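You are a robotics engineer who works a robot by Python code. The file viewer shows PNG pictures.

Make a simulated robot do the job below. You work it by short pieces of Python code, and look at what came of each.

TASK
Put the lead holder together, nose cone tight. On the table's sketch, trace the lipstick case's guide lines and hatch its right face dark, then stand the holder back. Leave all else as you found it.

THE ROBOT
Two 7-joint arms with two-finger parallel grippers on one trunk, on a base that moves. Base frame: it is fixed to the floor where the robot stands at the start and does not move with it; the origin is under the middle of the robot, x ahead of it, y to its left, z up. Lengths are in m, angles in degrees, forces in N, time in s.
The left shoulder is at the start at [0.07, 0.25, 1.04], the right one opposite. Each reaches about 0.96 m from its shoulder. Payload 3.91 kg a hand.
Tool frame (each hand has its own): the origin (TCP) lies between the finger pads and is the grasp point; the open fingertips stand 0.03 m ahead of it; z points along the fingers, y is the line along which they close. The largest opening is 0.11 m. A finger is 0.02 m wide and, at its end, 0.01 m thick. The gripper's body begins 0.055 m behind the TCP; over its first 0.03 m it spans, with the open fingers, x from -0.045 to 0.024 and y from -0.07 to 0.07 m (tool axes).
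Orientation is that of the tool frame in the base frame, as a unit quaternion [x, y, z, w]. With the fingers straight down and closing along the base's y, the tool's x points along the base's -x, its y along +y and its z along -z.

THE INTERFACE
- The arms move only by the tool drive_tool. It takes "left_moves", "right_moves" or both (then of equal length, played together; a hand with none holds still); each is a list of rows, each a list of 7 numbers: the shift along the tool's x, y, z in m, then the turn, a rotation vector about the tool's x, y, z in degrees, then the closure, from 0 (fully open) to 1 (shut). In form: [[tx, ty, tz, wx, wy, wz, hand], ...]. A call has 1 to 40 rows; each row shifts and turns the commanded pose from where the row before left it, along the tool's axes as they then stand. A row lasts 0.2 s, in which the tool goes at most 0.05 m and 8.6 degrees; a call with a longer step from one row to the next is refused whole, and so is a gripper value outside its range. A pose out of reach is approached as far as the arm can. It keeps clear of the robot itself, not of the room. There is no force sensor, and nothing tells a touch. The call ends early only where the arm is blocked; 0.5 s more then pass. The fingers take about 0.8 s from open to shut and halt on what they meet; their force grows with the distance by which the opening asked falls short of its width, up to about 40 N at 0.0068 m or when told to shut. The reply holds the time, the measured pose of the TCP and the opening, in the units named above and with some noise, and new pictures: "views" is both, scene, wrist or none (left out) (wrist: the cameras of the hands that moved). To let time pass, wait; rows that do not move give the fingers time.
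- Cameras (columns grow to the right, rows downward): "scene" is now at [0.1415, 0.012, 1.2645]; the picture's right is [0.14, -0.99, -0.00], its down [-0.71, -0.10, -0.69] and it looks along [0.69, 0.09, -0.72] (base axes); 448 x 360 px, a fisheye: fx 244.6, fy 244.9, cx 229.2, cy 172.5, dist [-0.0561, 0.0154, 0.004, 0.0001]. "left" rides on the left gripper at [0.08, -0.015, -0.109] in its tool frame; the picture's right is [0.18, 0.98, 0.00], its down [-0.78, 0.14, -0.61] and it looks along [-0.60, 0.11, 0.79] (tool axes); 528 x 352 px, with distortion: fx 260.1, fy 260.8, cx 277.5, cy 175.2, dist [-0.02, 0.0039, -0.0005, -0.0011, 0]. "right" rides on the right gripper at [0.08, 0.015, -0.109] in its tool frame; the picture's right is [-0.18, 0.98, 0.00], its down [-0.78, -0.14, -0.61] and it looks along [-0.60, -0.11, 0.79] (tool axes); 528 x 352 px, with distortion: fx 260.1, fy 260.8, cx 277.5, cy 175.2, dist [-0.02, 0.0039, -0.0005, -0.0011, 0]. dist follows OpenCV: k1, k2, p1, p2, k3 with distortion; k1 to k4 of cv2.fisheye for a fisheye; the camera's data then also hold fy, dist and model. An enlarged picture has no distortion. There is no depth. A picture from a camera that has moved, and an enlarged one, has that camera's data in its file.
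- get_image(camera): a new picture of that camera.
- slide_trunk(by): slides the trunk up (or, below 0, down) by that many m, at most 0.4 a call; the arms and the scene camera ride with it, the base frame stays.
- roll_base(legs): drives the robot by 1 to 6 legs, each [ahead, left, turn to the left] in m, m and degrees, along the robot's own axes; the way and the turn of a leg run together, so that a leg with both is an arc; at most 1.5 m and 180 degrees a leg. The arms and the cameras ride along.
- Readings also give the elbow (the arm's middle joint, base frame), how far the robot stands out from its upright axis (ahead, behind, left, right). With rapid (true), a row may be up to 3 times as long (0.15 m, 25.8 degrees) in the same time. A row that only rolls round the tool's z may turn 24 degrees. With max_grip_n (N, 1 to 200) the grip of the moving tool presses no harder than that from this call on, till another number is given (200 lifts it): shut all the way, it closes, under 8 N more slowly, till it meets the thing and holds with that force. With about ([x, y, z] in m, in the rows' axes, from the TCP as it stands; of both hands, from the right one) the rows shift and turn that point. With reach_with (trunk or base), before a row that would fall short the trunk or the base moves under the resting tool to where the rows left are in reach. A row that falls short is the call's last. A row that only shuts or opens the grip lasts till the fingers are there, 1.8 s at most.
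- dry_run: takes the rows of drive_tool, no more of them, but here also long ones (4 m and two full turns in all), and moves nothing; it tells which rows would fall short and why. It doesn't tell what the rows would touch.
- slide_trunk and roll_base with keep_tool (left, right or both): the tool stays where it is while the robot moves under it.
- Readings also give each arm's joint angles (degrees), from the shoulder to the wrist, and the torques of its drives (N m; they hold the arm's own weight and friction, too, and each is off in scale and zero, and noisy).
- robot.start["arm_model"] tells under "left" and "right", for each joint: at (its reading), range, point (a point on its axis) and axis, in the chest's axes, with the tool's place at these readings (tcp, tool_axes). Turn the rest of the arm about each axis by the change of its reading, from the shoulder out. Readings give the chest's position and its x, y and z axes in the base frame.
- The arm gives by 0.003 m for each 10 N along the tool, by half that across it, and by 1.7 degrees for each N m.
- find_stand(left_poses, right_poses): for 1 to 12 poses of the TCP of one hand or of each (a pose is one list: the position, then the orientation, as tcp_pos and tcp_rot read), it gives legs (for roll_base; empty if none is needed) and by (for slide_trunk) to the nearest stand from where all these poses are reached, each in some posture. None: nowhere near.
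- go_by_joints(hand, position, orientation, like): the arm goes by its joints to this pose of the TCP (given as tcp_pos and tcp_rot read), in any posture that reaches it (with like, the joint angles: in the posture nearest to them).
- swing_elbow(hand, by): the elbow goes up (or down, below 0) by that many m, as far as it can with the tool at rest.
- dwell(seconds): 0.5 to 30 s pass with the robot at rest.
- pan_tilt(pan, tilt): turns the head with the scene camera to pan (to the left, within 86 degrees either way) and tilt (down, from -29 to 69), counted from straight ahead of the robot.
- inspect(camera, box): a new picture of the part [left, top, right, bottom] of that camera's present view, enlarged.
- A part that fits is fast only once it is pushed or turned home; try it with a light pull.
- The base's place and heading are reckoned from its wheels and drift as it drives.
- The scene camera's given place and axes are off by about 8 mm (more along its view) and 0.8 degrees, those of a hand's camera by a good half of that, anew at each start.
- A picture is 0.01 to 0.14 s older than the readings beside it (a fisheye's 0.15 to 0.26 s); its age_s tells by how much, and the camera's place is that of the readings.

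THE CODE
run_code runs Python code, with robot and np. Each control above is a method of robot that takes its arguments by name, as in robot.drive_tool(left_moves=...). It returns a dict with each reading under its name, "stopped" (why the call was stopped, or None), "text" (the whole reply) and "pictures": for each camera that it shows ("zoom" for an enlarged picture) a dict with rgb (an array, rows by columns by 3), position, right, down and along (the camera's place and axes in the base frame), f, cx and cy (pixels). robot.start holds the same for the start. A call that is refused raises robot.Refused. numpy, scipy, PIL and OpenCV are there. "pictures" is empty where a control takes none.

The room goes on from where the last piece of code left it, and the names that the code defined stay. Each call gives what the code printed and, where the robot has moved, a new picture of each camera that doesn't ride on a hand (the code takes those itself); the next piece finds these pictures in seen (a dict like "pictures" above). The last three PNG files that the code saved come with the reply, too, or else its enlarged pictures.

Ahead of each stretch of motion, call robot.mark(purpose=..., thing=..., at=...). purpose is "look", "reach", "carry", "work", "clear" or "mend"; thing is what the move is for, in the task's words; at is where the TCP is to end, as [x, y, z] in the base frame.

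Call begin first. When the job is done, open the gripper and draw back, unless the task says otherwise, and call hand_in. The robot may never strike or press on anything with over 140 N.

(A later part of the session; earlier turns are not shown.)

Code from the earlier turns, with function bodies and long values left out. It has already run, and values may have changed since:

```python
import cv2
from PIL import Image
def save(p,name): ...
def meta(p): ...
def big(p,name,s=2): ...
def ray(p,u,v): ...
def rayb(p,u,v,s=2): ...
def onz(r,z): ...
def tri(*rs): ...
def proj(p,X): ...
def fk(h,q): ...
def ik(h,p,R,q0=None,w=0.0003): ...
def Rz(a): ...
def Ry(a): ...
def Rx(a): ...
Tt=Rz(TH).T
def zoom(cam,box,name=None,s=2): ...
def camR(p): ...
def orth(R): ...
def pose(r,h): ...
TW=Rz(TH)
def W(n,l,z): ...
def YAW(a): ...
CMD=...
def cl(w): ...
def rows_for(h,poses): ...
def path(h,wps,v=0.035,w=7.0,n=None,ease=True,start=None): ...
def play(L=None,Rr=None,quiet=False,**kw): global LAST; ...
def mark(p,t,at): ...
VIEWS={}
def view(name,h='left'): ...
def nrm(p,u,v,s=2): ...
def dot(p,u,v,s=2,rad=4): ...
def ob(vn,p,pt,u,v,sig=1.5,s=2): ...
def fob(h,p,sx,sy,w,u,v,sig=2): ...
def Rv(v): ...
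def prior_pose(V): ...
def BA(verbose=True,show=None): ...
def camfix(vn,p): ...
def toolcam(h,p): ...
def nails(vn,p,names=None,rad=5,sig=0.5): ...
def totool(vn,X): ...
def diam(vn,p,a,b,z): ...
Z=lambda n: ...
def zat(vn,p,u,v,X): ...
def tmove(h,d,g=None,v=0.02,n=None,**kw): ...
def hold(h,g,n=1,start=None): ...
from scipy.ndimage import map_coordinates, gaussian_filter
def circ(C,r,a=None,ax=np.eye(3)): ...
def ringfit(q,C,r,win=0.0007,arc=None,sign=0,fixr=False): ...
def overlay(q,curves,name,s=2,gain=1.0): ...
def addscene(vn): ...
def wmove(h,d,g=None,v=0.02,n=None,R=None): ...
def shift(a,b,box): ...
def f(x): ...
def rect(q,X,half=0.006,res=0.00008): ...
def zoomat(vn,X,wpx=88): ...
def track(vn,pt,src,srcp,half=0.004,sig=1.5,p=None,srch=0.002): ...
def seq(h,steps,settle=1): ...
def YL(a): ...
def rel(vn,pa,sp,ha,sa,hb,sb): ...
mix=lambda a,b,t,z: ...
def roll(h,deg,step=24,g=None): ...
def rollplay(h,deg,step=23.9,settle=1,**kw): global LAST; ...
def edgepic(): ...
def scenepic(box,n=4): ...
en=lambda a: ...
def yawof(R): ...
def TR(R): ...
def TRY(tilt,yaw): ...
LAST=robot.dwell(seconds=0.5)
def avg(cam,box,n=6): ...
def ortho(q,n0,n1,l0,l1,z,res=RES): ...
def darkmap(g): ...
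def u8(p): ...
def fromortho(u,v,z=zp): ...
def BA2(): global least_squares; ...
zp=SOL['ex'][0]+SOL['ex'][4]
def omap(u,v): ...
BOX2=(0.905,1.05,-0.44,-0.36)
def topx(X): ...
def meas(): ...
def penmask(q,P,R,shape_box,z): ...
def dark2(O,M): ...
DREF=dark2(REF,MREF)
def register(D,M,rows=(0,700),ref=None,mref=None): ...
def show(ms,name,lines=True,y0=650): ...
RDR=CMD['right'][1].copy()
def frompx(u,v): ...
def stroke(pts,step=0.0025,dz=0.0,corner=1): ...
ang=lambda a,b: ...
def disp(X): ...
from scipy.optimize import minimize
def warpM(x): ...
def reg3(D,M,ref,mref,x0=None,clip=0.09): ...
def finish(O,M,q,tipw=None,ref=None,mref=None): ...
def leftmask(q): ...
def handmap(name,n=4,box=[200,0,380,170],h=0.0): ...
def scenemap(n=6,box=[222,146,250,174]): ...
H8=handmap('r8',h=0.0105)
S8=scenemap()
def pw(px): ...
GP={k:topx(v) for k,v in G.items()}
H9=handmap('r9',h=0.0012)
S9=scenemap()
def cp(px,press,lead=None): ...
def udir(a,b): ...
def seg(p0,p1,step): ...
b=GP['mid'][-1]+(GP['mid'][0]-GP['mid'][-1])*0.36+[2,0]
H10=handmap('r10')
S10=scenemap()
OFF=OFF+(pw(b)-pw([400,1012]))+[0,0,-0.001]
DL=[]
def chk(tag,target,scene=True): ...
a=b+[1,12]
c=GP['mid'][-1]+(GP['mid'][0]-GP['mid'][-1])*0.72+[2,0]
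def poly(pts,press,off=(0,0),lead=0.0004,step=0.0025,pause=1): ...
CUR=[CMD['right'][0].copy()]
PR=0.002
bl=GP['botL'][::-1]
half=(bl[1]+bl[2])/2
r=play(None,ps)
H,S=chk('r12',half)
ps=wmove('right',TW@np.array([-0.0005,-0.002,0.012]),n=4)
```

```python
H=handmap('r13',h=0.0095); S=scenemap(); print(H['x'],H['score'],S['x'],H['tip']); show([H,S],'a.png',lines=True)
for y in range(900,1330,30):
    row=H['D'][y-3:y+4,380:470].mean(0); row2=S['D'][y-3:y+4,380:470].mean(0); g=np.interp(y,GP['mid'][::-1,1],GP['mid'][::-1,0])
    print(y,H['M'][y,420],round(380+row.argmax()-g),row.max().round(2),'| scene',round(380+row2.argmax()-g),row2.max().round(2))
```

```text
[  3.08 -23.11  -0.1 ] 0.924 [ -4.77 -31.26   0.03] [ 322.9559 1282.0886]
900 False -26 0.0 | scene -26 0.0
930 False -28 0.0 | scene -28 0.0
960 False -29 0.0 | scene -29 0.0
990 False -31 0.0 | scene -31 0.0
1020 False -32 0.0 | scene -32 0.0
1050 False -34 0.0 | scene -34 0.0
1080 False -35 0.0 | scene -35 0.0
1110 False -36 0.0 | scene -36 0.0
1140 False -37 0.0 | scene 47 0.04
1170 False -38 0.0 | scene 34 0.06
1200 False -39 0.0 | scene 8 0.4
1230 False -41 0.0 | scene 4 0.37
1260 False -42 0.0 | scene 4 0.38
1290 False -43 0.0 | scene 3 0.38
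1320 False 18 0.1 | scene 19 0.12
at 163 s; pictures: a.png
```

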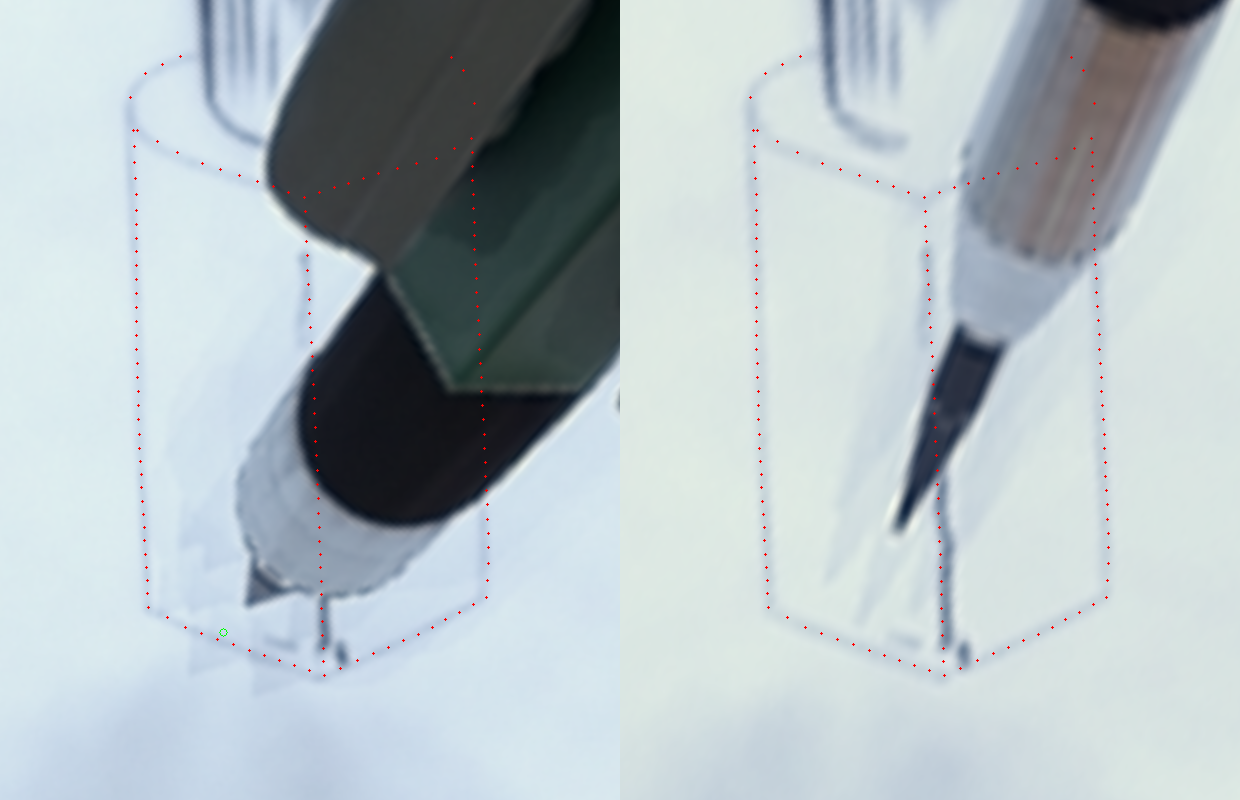

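```python
for k,v in GP.items(): print(k,v.round(0).tolist())
def air(wps,v=0.012):
    ps=path('right',[(cp(np.array(p,float),-h),RDR,1.0) for p,h in wps],v=v); CUR[0]=ps[-1][0]; return ps
SP=np.array([-13.,-7.])
s0=GP['shL'][0]+[-2,6]
mark('work','trace the guide lines of the case',cp(s0,0))
ps=air([(s0+SP+[3,120],0.005),(s0+SP+[0,25],0.0026),(s0+SP,0.0022)]); play(None,ps+[ps[-1]]*2)
H=handmap('r14',h=0.0015); S=scenemap(); print(H['x'],H['score'],S['x'],H['tip'],s0); show([H,S],'a.png',lines=True)
```

```text
mid [[424.0, 1325.0], [419.0, 1177.0], [414.0, 1048.0], [409.0, 949.0], [404.0, 847.0]]
topL [[404.0, 847.0], [357.0, 831.0], [302.0, 813.0], [277.0, 802.0], [237.0, 780.0]]
shL [[237.0, 780.0], [230.0, 747.0], [245.0, 723.0], [280.0, 706.0]]
left [[233.0, 780.0], [236.0, 860.0], [236.0, 999.0], [239.0, 1098.0], [248.0, 1257.0]]
botL [[248.0, 1257.0], [285.0, 1277.0], [349.0, 1300.0], [424.0, 1325.0]]
botR [[424.0, 1325.0], [473.0, 1303.0], [518.0, 1284.0], [586.0, 1247.0]]
right [[586.0, 1247.0], [588.0, 1197.0], [584.0, 1098.0], [579.0, 999.0], [574.0, 899.0], [571.0, 788.0]]
shR [[571.0, 788.0], [574.0, 753.0], [563.0, 720.0], [551.0, 707.0]]
topR [[571.0, 788.0], [536.0, 808.0], [478.0, 823.0], [404.0, 847.0]]
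right t 165.2 T [ 0.9725 -0.383   0.8713] err mm [-2.  -1.   1.6] deg [-0.01 -0.11 -0.27] w 0.0146 q [87.2, 32.4, -80.3, 65.4, -95.8, 96.3, -117.0] tq [29.84, -0.68, 7.58, 1.12, -0.04, -0.15, -0.04]
[ 15.24 -21.4   -0.01] 0.484 [ -2.8  -31.66   0.12] [225.7532 782.6184] [235.1643 786.3679]
at 165 s; pictures: scene, a.png
```

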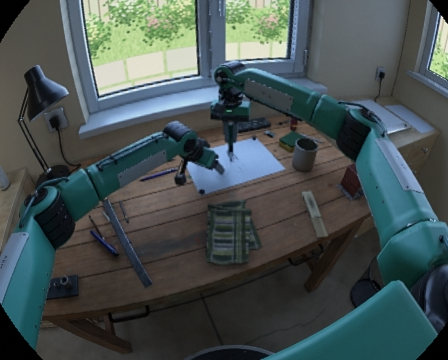

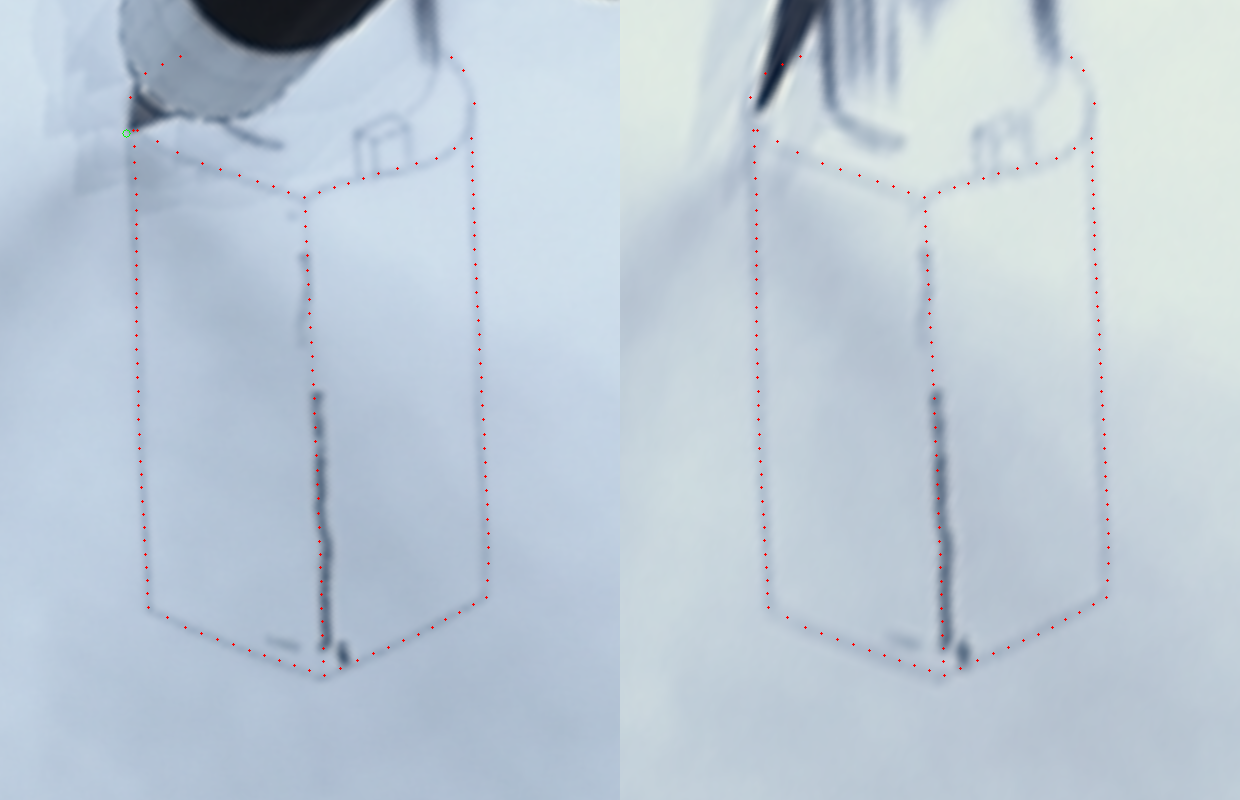

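```python
q=camfix('r14',VIEWS['r14']['p']); u,v=proj(q,frompx(*(H['T'][:,:2]@[480,790]+H['T'][:,2])))[0]
pz=avg('right',[u-40,v-30,u+40,v+30],12); qz=camfix('r14',pz); Oz=ortho(qz,*BOX2,zp)
Oz=cv2.warpAffine(Oz,H['T'],Oz.shape[1::-1],flags=cv2.INTER_CUBIC|cv2.WARP_INVERSE_MAP)
def enh(O,box,s=3,gain=1500):
    x0,y0,x1,y1=box; g=gaussian_filter(O[y0:y1,x0:x1,1],1.0); bg=gaussian_filter(cv2.morphologyEx(g,cv2.MORPH_CLOSE,np.ones((25,25),np.uint8)),6)
    im=np.clip(255-(1-g/np.maximum(bg,1))*gain,0,255).astype(np.uint8); return cv2.resize(im,None,fx=s,fy=s,interpolation=cv2.INTER_CUBIC)
Image.fromarray(enh(Oz,(350,670,650,900),4)).save('a.png')
Image.fromarray(enh(DL[0][1]['O'],(200,670,450,900),4)).save('b.png')
Image.fromarray(enh(H['O'],(190,680,640,1370),2)).save('c.png')
```

```text
at 165 s; pictures: a.png, b.png, c.png
```

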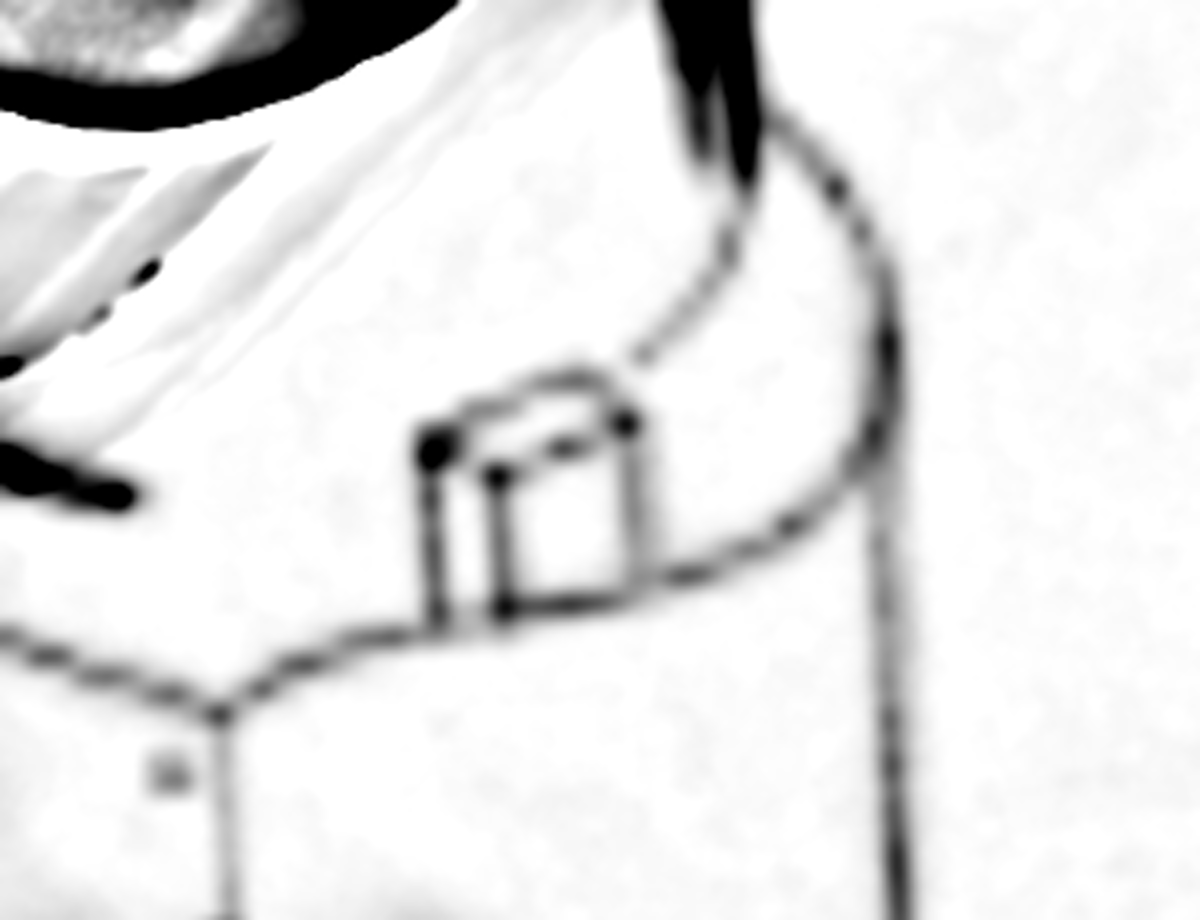

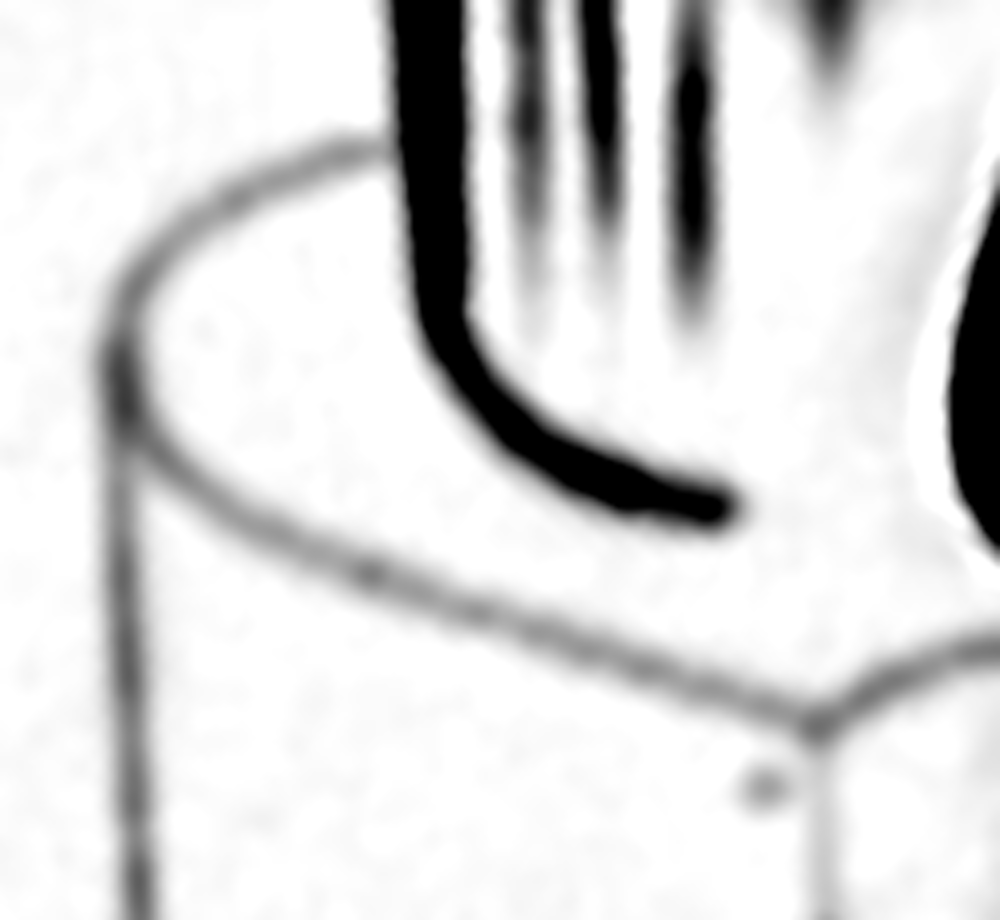

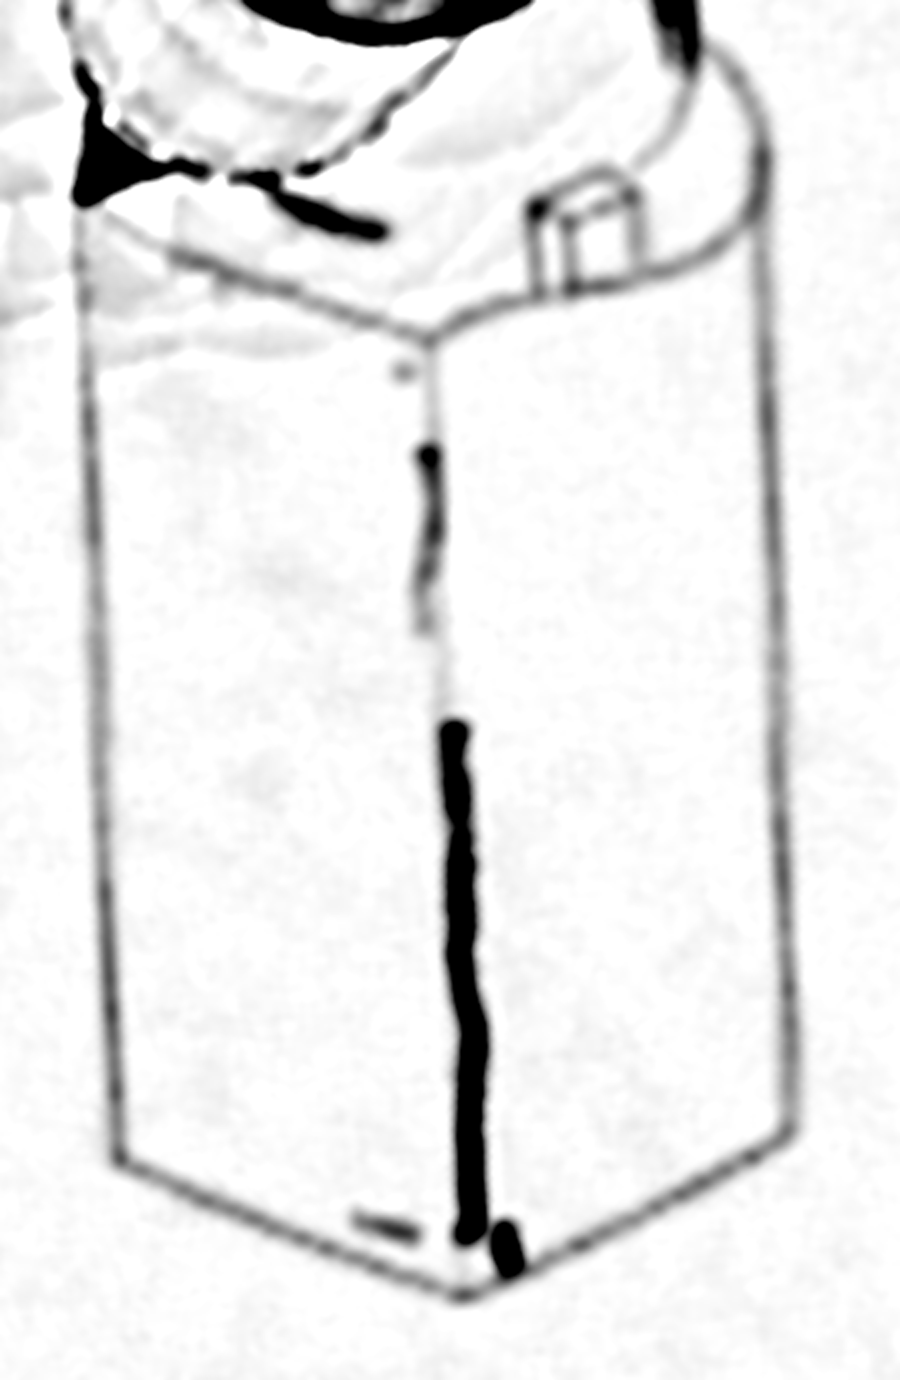

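```python
GP=dict(
 shL=[(230,775),(230.5,752.5),(240,735),(259,720),(286,708),(298,707)],
 left=[(230,750),(232,840),(234,880),(239,1005),(244,1155),(249,1260)],
 botL=[(249,1260),(336,1296),(422.5,1328.5)], botR=[(422.5,1328.5),(505,1288),(587.5,1246)],
 topL=[(231,772),(245,789.5),(262.5,802),(292.5,814),(350,832.5),(405,850)],
 topR=[(405,850),(422.5,837),(440,830),(492.5,821),(522.5,814),(547.5,802),(565,787.5),(571,772)],
 shR=[(544,700),(559.5,717),(569,735),(572,755)], right=[(572,755),(571,790),(574,880),(579,1005),(582.5,1130),(587.5,1246)],
 mid=[(405,849),(414,1088),(423,1328)],
 c1=[(460,826),(458,780),(470,772.5),(494,764.5),(506.5,776),(510,816)],
 c2=[(476,822),(474,789),(506.5,776),(510,759.5),(522.5,747.5),(532,734),(536,717.5)])
GP={k:np.array(v,float) for k,v in GP.items()}; G={k:np.array([frompx(*p) for p in v]) for k,v in GP.items()}
REFD=np.zeros_like(DREF); REFM=np.zeros(DREF.shape,bool)
def absorb(m):
    new=m['M']&~REFM; REFD[new]=m['D'][new]; REFM[new]=True
def drawn(pts,w=45):
    k=np.zeros(REFM.shape,np.uint8); cv2.polylines(k,[np.array(pts).round().astype(np.int32)],False,1,w); REFM[k>0]=False
def nearmask(m,r=110):
    k=np.ones(REFM.shape,np.uint8); cv2.circle(k,tuple(int(x) for x in m['tip']),r,0,-1); return dict(m,M=m['M']&(k>0))
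absorb(nearmask(H)); h8=dict(H8); h8['M']=H8['M']&(np.arange(REFM.shape[0])[:,None]<800); absorb(h8); s8=dict(S8); s8['M']=S8['M']&(np.arange(REFM.shape[0])[:,None]<700); absorb(s8)
DREF_old=DREF; DREF=REFD; MREF2=REFM
TPL=S['O'][600:745,232:330].copy(); TPA=np.array([237-232,761-600.])
def scenetip(S,guess):
    x0,y0=(np.array(guess)-TPA).round().astype(int); m=60; I=S['O'][y0-m-40:y0+TPL.shape[0]+m,x0-m:x0+TPL.shape[1]+m+20]
    r=cv2.matchTemplate(I,TPL,cv2.TM_CCOEFF_NORMED); _,mx,_,(x,y)=cv2.minMaxLoc(r); a=np.array([x0-m+x,y0-m-40+y])+TPA
    return a,round(mx,2)
def slope(m,px):
    X=frompx(*px); v=X-m['q']['position']; return (topx(X+np.r_[v[:2]/-v[2],0]*0.001)-topx(X))[0]   # px per mm of height
def solve(H,S):
    a,mx=scenetip(S,H['tip']); uh,us=slope(H,H['tip']),slope(S,H['tip']); d=us-uh; h=(a-H['tip'])@d/(d@d)
    return H['tip']-uh*h,h,a,mx,(a-H['tip']-d*h).round(1)
print(solve(DL[0][1],DL[0][2]),'(in contact)'); print(solve(H10,S10),'(grazing)')
cnt=[20]
def measure():
    cnt[0]+=1; H=handmap('r%d'%cnt[0],n=3); S=scenemap(n=4); tip,h,a,mx,res=solve(H,S)
    print('reg',H['x'],H['score'],S['x'],S['score'],'tip',tip.round(1),'h',round(h,2),mx,res); absorb(nearmask(H)); return H,S,tip,h
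H,S,tip,h=measure()
```

```text
(array([ 416.4935, 1197.5895]), np.float64(2.3151070027473923), array([ 426., 1172.]), 0.86, array([-1.7, -0.5])) (in contact)
(array([ 398.967 , 1012.9548]), np.float64(-0.10554133891814634), array([ 398., 1014.]), 0.9, array([-0.5, -0.1])) (grazing)
reg [ 15.26 -21.35  -0.02] 0.994 [ -2.95 -31.77  -0.01] 0.962 tip [224.5 784.1] h 2.07 1.0 [4.3 1. ]
at 165 s; pictures: 552_zoom.png, 553_zoom.png, 554_zoom.png
```

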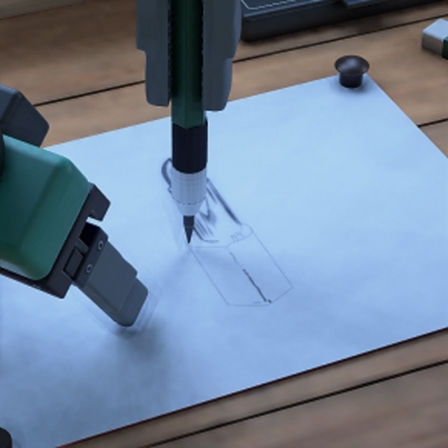

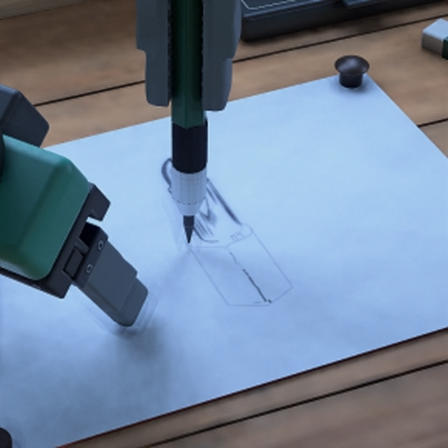

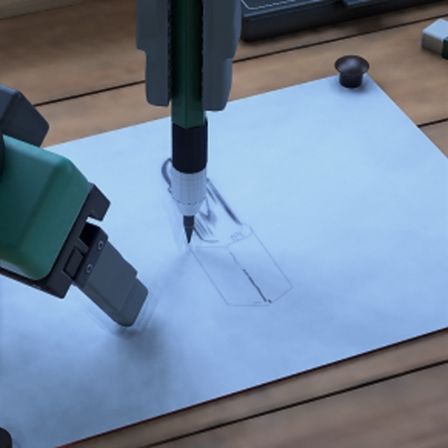

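```python
def cur_w(m,px): return frompx(*(m['T'][:,:2]@np.asarray(px,float)+m['T'][:,2]))
def upright(S,px,hw=0.014,z0=-0.006,z1=0.058):
    q=S['q']; X=cur_w(S,px); v=X-q['position']; eh=np.array([v[1],-v[0],0]); eh/=np.linalg.norm(eh)
    a=np.arange(-hw,hw,0.0001); z=np.arange(z1,z0,-0.0001); A,Zz=np.meshgrid(a,z); Y=X+A[...,None]*eh+Zz[...,None]*np.array([0,0,1.])-q['position']; zc=Y@q['along']
    u=(Y@q['right'])/zc*q['f']+q['cx']; w=(Y@q['down'])/zc*q['f']+q['cy']
    return cv2.remap(q['rgb'].astype(np.float32),u.astype(np.float32),w.astype(np.float32),cv2.INTER_CUBIC,borderMode=cv2.BORDER_REPLICATE),X,eh
U11,_,_=upright(DL[0][2],DL[0][1]['tip']); UT=U11[120:480,70:210].copy()   # rows: z = 46..10 mm, point at (140,580)
def scenetip(S,guess):
    U,X,eh=upright(S,guess); r=cv2.matchTemplate(U,UT,cv2.TM_CCOEFF_NORMED); _,mx,_,(x,y)=cv2.minMaxLoc(r)
    Y=X+eh*(x-70)*0.0001+np.array([0,0,(120-y)*0.0001]); d=Y-S['q']['position']; A=onz((S['q']['position'],d/np.linalg.norm(d)),zp)
    return np.linalg.solve(S['T'][:,:2],topx(A)[0]-S['T'][:,2]),round(mx,2)
def solve(H,S,h0=0):
    t0=H['tip']+slope(H,H['tip'])*h0
    a,mx=scenetip(S,t0); uh,us=slope(H,t0),slope(S,t0); d=us-uh; h=(a-t0)@d/(d@d)
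    return (t0-uh*h).round(1),h,a,mx,(a-t0-d*h).round(1)
print(solve(DL[0][1],DL[0][2])); print(solve(H10,S10)); print(solve(H9,S9,1.2)); print(solve(H8,S8,10.5)); print(solve(H,S))
Image.fromarray(np.clip(np.hstack([U11,upright(S,H['tip'])[0],upright(S10,H10['tip'])[0]]),0,255).astype(np.uint8)).save('a.png')
```

```text
(array([ 422. , 1190.8]), np.float64(1.8005155838648912e-13), array([ 422.0017, 1190.7976]), 1.0, array([0., 0.]))
(array([ 397.2, 1015.1]), np.float64(0.6461191045413314), array([ 404.7908, 1009.2042]), 0.99, array([4.5, 1.3]))
(array([403.5, 844.3]), np.float64(2.288329087842775), array([422.7559, 820.2329]), 0.95, array([8.3, 2.3]))
(array([420.7, 890.1]), np.float64(11.369289667929833), array([483.2291, 761.8499]), 0.94, array([7., 2.]))
(array([222.8, 786.2]), np.float64(2.797494928962204), array([246.2917, 756.3031]), 0.96, array([11. ,  2.7]))
at 165 s; pictures: a.png
```

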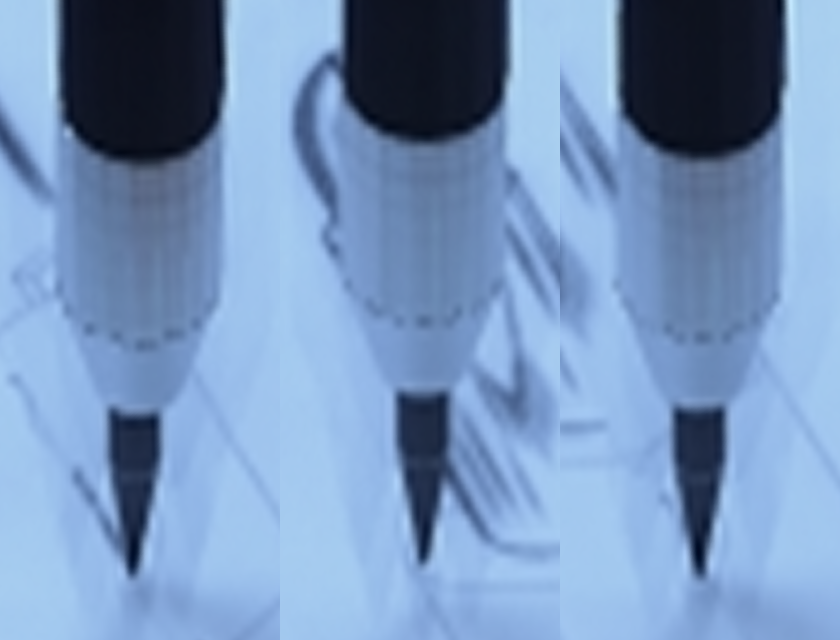

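```python
def setoff(tip,h):
    global OFF
    OFF=CMD['right'][0]-pw(tip)-np.array([0,0,h/1000]); CUR[0]=CMD['right'][0].copy(); print('OFF',(Tt@OFF*1000).round(1))
def measure():
    cnt[0]+=1; H=handmap('r%d'%cnt[0],n=3); S=scenemap(n=3); tip,h,a,mx,res=solve(H,S); h-=0.4; tip=tip+slope(H,tip)*0.4
    print('reg',H['x'],H['score'],S['x'],S['score'],'tip',tip.round(1),'h',round(h,2),mx,res); absorb(nearmask(H)); return H,S,tip,h
def down(px,press,lead=None):
    t=cp(np.array(px,float),press,lead); ps=seg(CUR[0],t,0.0015); CUR[0]=t; return ps
def up(h=0.004):
    t=CUR[0].copy(); t[2]=cp([400,1000],-h)[2]; ps=seg(CUR[0],t,0.003); CUR[0]=t; return ps
def fly(wps,step=0.008):
    ps=[]
    for p,h in wps: t=cp(np.array(p,float),-h); ps+=seg(CUR[0],t,step); CUR[0]=t
    return ps
def run(ps,settle=2):
    ps=ps+[ps[-1]]*settle
    for i in range(0,len(ps),40): r=play(None,ps[i:i+40],quiet=i+40<len(ps))
    return r
setoff([223.5,785.5],2.4)
ps=down(GP['shL'][0]+[0,5],0.0012)+poly(GP['shL'],0.0012,lead=0.0007,step=0.0015,pause=2)+up(0.003)+fly([((229,700),0.0025),((230,748),0.0015)],0.004)
run(ps); drawn(GP['shL'])
H,S,tip,h=measure(); show([H,S],'a.png',lines=True)
```

```text
OFF [  3.1   0.3 115.5]
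right t 169.9 T [ 0.9772 -0.3848  0.8691] err mm [-1.  -2.2  0.3] deg [-0.01 -0.11 -0.27] w 0.0146 q [87.2, 32.0, -80.4, 64.2, -95.9, 96.1, -117.9] tq [29.83, -0.8, 7.57, 1.25, 0.02, -0.1, -0.04]
reg [ 16.68 -26.89   0.23] 0.869 [ -1.45 -34.99   0.03] 0.894 tip [239.8 745.9] h 0.33 0.96 [7.7 1.9]
at 170 s; pictures: scene, a.png
```

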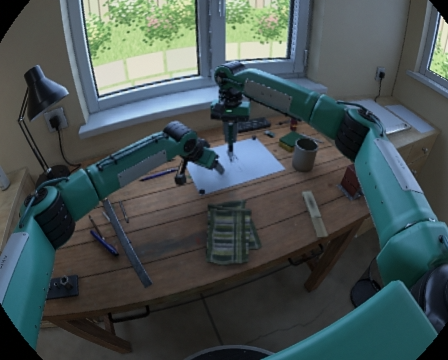

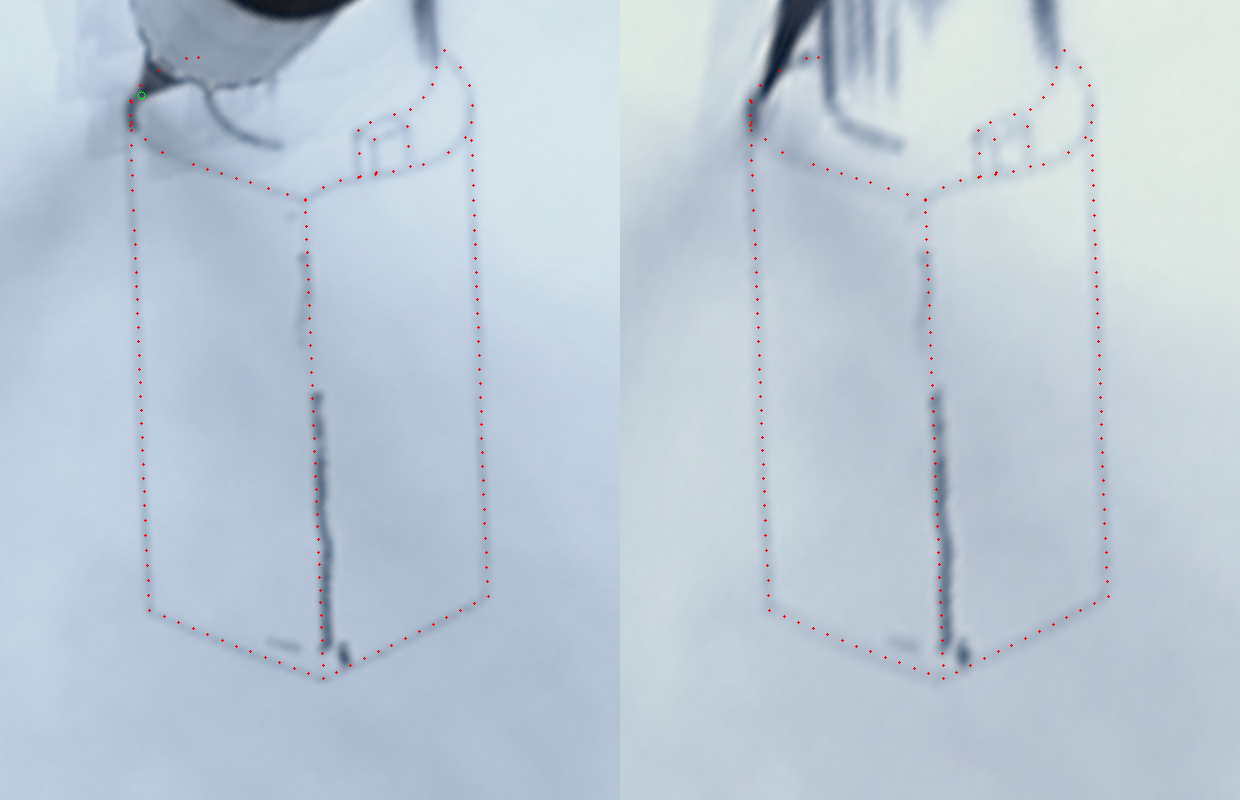

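```python
def OFFT(n,l,z):
    global OFF
    OFF=TW@np.array([n,l,z])/1000; CUR[0]=CMD['right'][0].copy()
OFFT(2.5,0.3,115.6); L_=GP['left']
def go(px,press,step=0.002,lead=None):
    t=cp(np.array(px,float),press,lead); ps=seg(CUR[0],t,step); CUR[0]=t; return ps
ps=go((224,752),0.0005)+go((229,800),0.0011)+go(L_[1],0.0015)+go(L_[3],0.0015,0.0025)
r=run(ps); drawn(L_[:4])
H,S,tip,h=measure(); print('target',L_[3]); show([H,S],'a.png',lines=True)
```

```text
right t 173.4 T [ 0.952  -0.3846  0.8681] err mm [ 0.  -1.   2.2] deg [-0.04 -0.46 -0.11] w 0.0146 q [86.5, 35.7, -80.1, 72.0, -95.7, 96.1, -113.8] tq [25.4, 0.12, 6.86, 1.2, 0.32, 0.27, -0.06]
reg [  9.92 -23.93  -1.19] 0.499 [ -0.67 -20.01  -1.08] 0.486 tip [241.  987.1] h 0.2 0.97 [-1.2 -0.3]
target [ 239. 1005.]
at 173 s; pictures: scene, a.png
```

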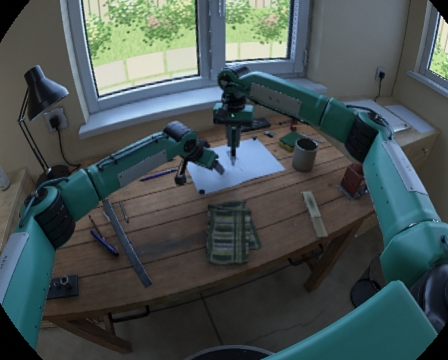

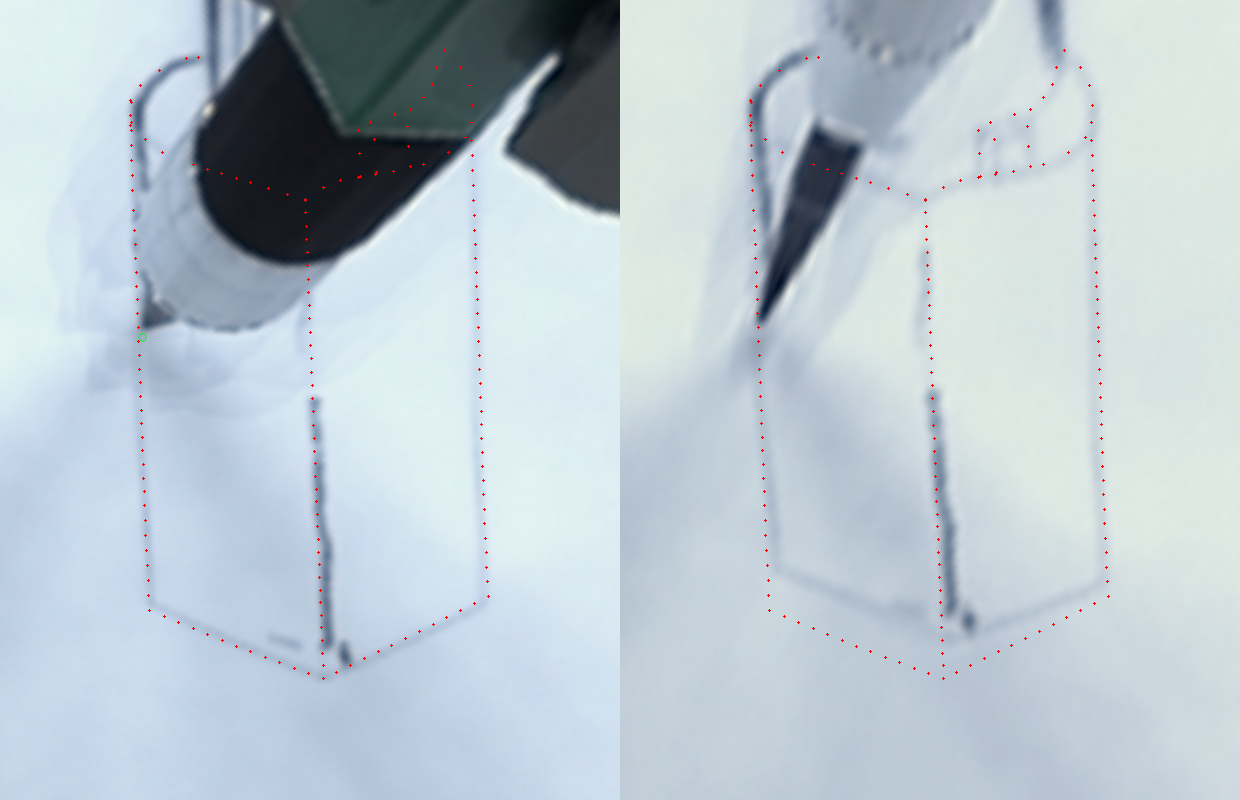

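```python
drawn(L_[:4],90)
def force(r):
    n=(Tt@np.array(r['right_tcp_pos']))[0]; t=r['right_joint torques']; return round((27.45+45*(n-0.92)-t[0])/0.7,1),round((8.65-17*(n-0.92)-t[2])/0.33,1)
def measure(ab=True):
    cnt[0]+=1; H=handmap('r%d'%cnt[0],n=3); S=scenemap(n=3); tip,h,a,mx,res=solve(H,S); h-=0.4; tip=tip+slope(H,tip)*0.4
    print('reg',H['x'],H['score'],S['x'],S['score'],'tip',tip.round(1),'h',round(h,2),mx,res,'F',force(LAST))
    if ab and H['score']>0.75 and S['score']>0.7: absorb(nearmask(H))
    return H,S,tip,h
ps=go(L_[3]+[-3,15],0.0011)+go(L_[4]+[-3,0],0.0011,0.0025)+go(L_[5]+[-3,8],0.0011,0.0025)
r=run(ps); drawn(L_)
H,S,tip,h=measure(False); print('target',L_[5]); show([H,S],'a.png',lines=True); zoom('scene',[180,130,290,200],'b.png');
```

```text
right t 176.3 T [ 0.9247 -0.3844  0.8677] err mm [-1.   0.   1.4] deg [-0.05 -0.57 -0.11] w 0.0146 q [85.9, 39.0, -79.7, 78.8, -95.2, 96.4, -110.3] tq [23.95, 0.4, 6.35, 1.8, 0.35, 0.29, 0.0]
reg [ 3.92  0.5  -0.03] 0.317 [ -2.7  -18.27   0.89] 0.677 tip [ 252.7 1231.5] h -1.07 0.98 [5.2 1.4] F (np.float64(5.3), np.float64(6.7))
target [ 249. 1260.]
at 176 s; pictures: scene, a.png, b.png
```

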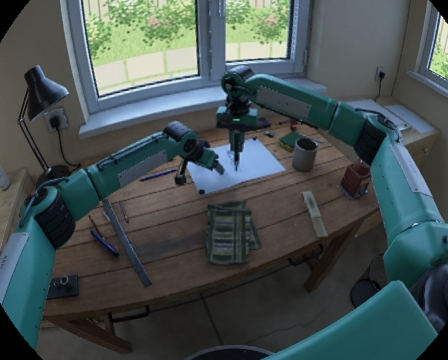

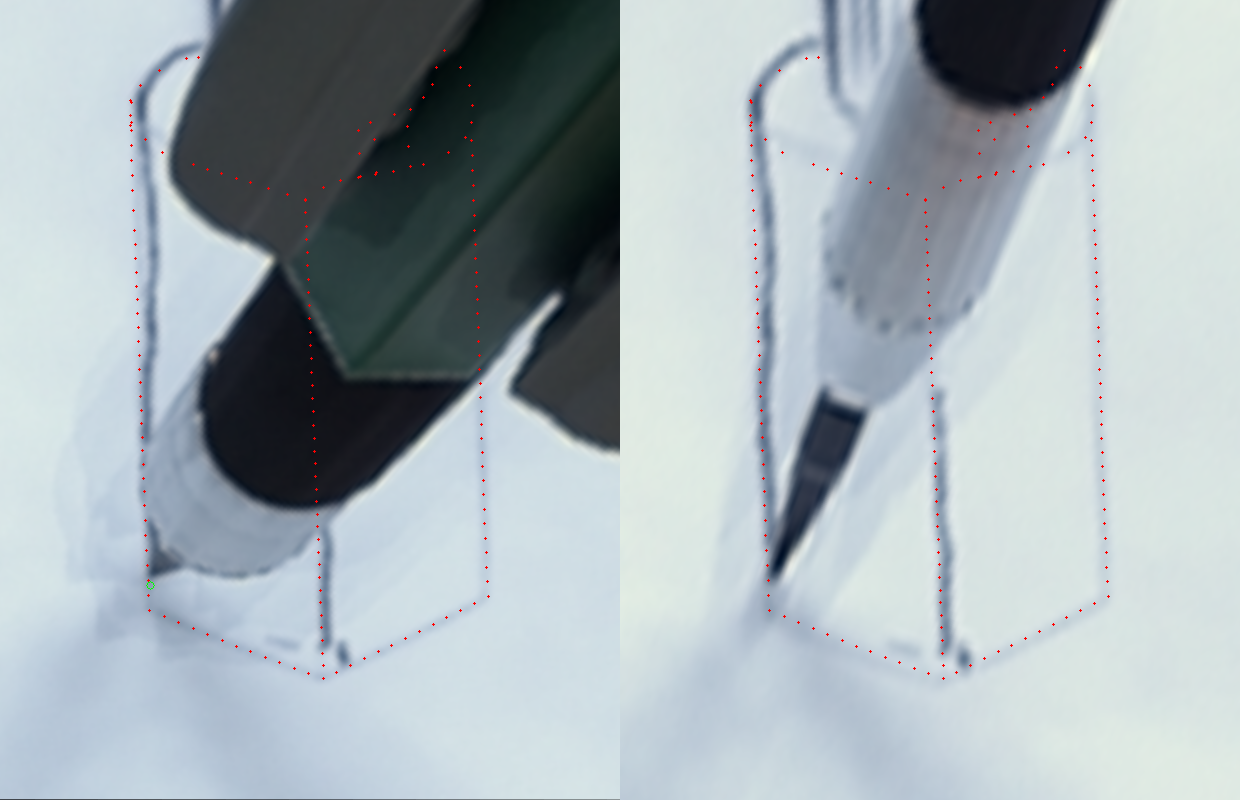

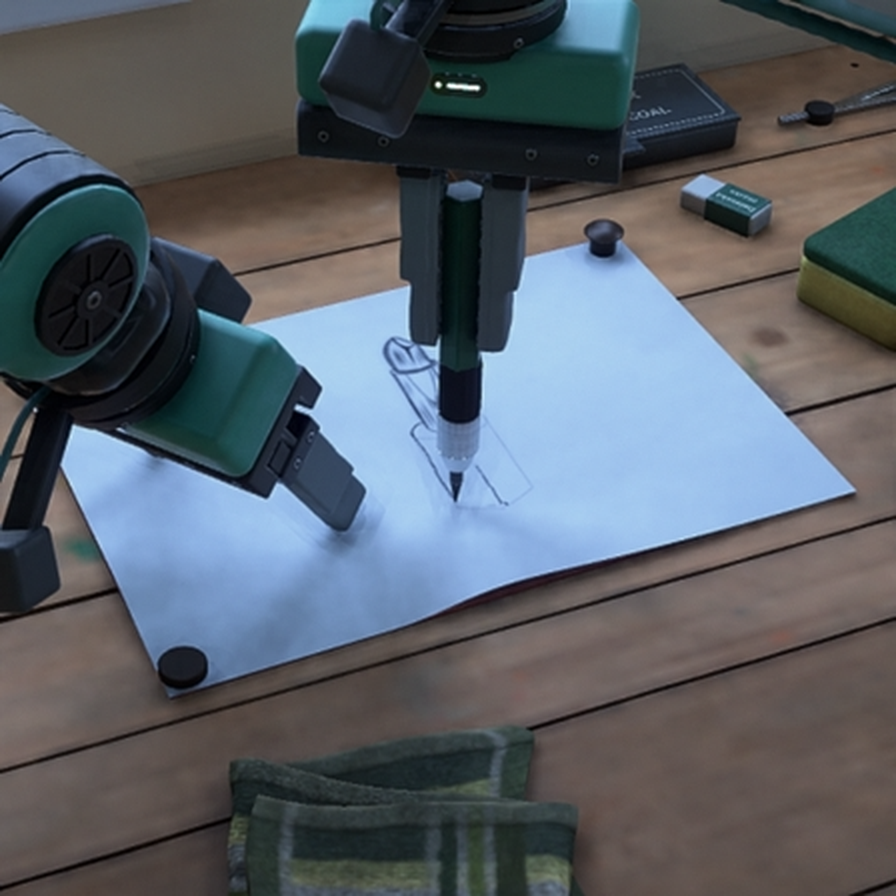

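```python
ps=go(L_[5]+[-3,38],0.0010,0.0016); ps+=[ps[-1]]; ps+=go(L_[5]+[-3,2],0.0006,0.004)+go(L_[5]+[-6,-2],-0.0022,0.003)
r=run(ps)
H,S,tip,h=measure(False); show([H,S],'a.png',lines=True)
```

```text
right t 177.9 T [ 0.9257 -0.3862  0.8695] err mm [-0.9 -2.1 -0.1] deg [-0.01 -0.11 -0.11] w 0.0146 q [86.0, 38.8, -79.7, 78.3, -94.8, 96.9, -110.6] tq [28.41, 0.35, 8.62, 1.17, 0.07, -0.09, -0.01]
reg [  6.06 -15.83  -0.51] 0.321 [ -0.82 -27.22   0.08] 0.783 tip [ 261.  1245.9] h -0.38 0.97 [-1.  -0.3] F (np.float64(-1.0), np.float64(-0.2))
at 178 s; pictures: scene, a.png
```

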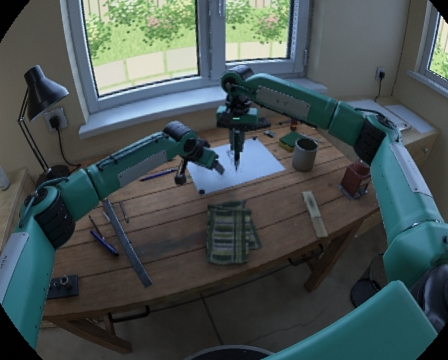

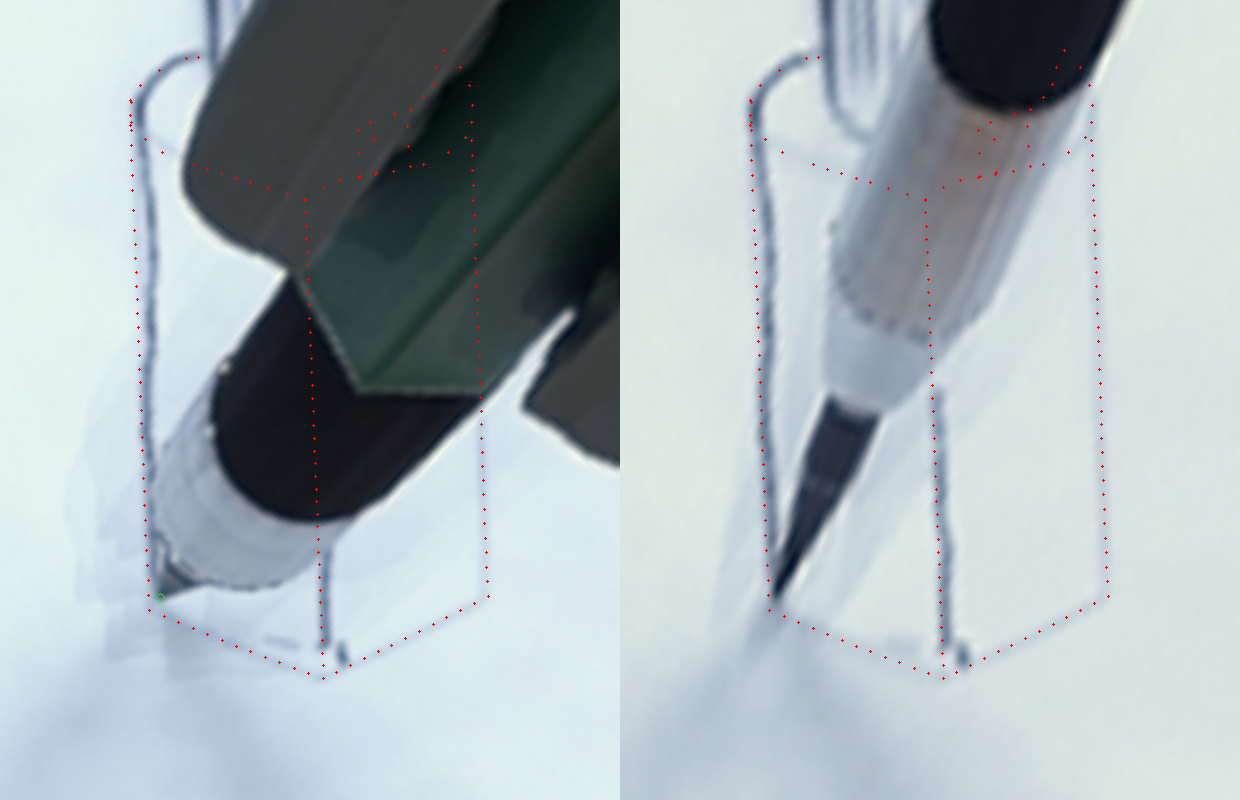

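```python
def ridge(D,M,clip=0.12):
    M=M.astype(np.float32); D=np.clip(D,-0.1,0.6).astype(np.float32)
    g=lambda a,s:cv2.GaussianBlur(a,(0,0),s)
    r=g(D*M,2.5)/np.maximum(g(M,2.5),1e-3)-g(D*M,9)/np.maximum(g(M,9),1e-3); return (np.tanh(r/0.04)*M).astype(np.float32)
def reg3(D,M,ref,mref,x0=None):
    er=lambda m,k:cv2.erode(m.astype(np.uint8),np.ones((k,k),np.uint8)).astype(np.float32)
    A,B_=ridge(ref,mref),ridge(D,M); MA,MB=er(mref,13),er(M,31)
    a,b,ma,mb=A[::2,::2],B_[::2,::2],MA[::2,::2],MB[::2,::2]
    def cost(x):
        T=warpM(x).copy(); T[:,2]/=2; w=lambda im:cv2.warpAffine(im,T,im.shape[::-1],flags=cv2.INTER_LINEAR|cv2.WARP_INVERSE_MAP)
        bb=w(b); m=w(mb)*ma; return -(a*bb*m).sum()/np.sqrt((a*a*m).sum()*(bb*bb*m).sum()+1e-12)+0.05*x[2]**2
    s,_=register(B_,MB,(0,1450),A,MA); x0=np.r_[s,0.]
    r=minimize(cost,x0,method='Nelder-Mead',options=dict(xatol=0.05,fatol=1e-5,initial_simplex=np.vstack([x0,x0+[3,0,0],x0+[0,3,0],x0+[0,0,0.3]]))); return r.x,round(-r.fun,3)
def rebuild():
    REFD[:]=0; REFM[:]=False
rebuild()
Hc=handmap.__globals__  # (no motion here)
rows_=np.arange(REFM.shape[0])[:,None]; cols_=np.arange(REFM.shape[1])[None,:]
def er(m,k): return cv2.erode(m.astype(np.uint8),np.ones((k,k),np.uint8))>0
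# clean sources: the flat-sheet view from the left shoulder, and the first views after the sheet was put back
q14=camfix('r14',avg('right',[200,0,380,170],1)) if False else None
absorb(dict(H8,M=er(H8['M'],31)&((rows_<800)|(cols_<280)))); absorb(dict(S8,M=er(S8['M'],31)&(rows_<760)))
absorb(dict(H9,M=er(H9['M'],61)&(rows_>950)&(cols_>480))); absorb(dict(H9,M=er(H9['M'],31)&(rows_>1240)&(cols_<350)))
T_=np.zeros(REFM.shape,bool); T_[670:900,380:650]=True; absorb(dict(D=dark2(Oz,T_&(Oz[...,1]>120)),M=T_&(cols_+rows_*0>440)&(rows_>690)))
drawn(GP['shL']); drawn(GP['left'],55)
S=scenemap(n=5); print(S['x'],S['score']); absorb(dict(S,M=er(S['M'],31)))
H=handmap('r30',n=4); print(H['x'],H['score'],solve(H,S)); absorb(dict(H,M=er(H['M'],31)))
show([H,S],'a.png'); Image.fromarray(np.clip(np.where(REFM,235-REFD*600,120),0,255).astype(np.uint8)).save('b.png')
```

```text
[ -0.48 -24.81   0.1 ] 0.958
[  8.23 -14.37   0.05] 0.755 (array([ 259.9, 1247.5]), np.float64(0.17482096804699243), array([ 258.8741, 1245.1285]), 0.97, array([-1.8, -0.5]))
at 178 s; pictures: a.png, b.png
```

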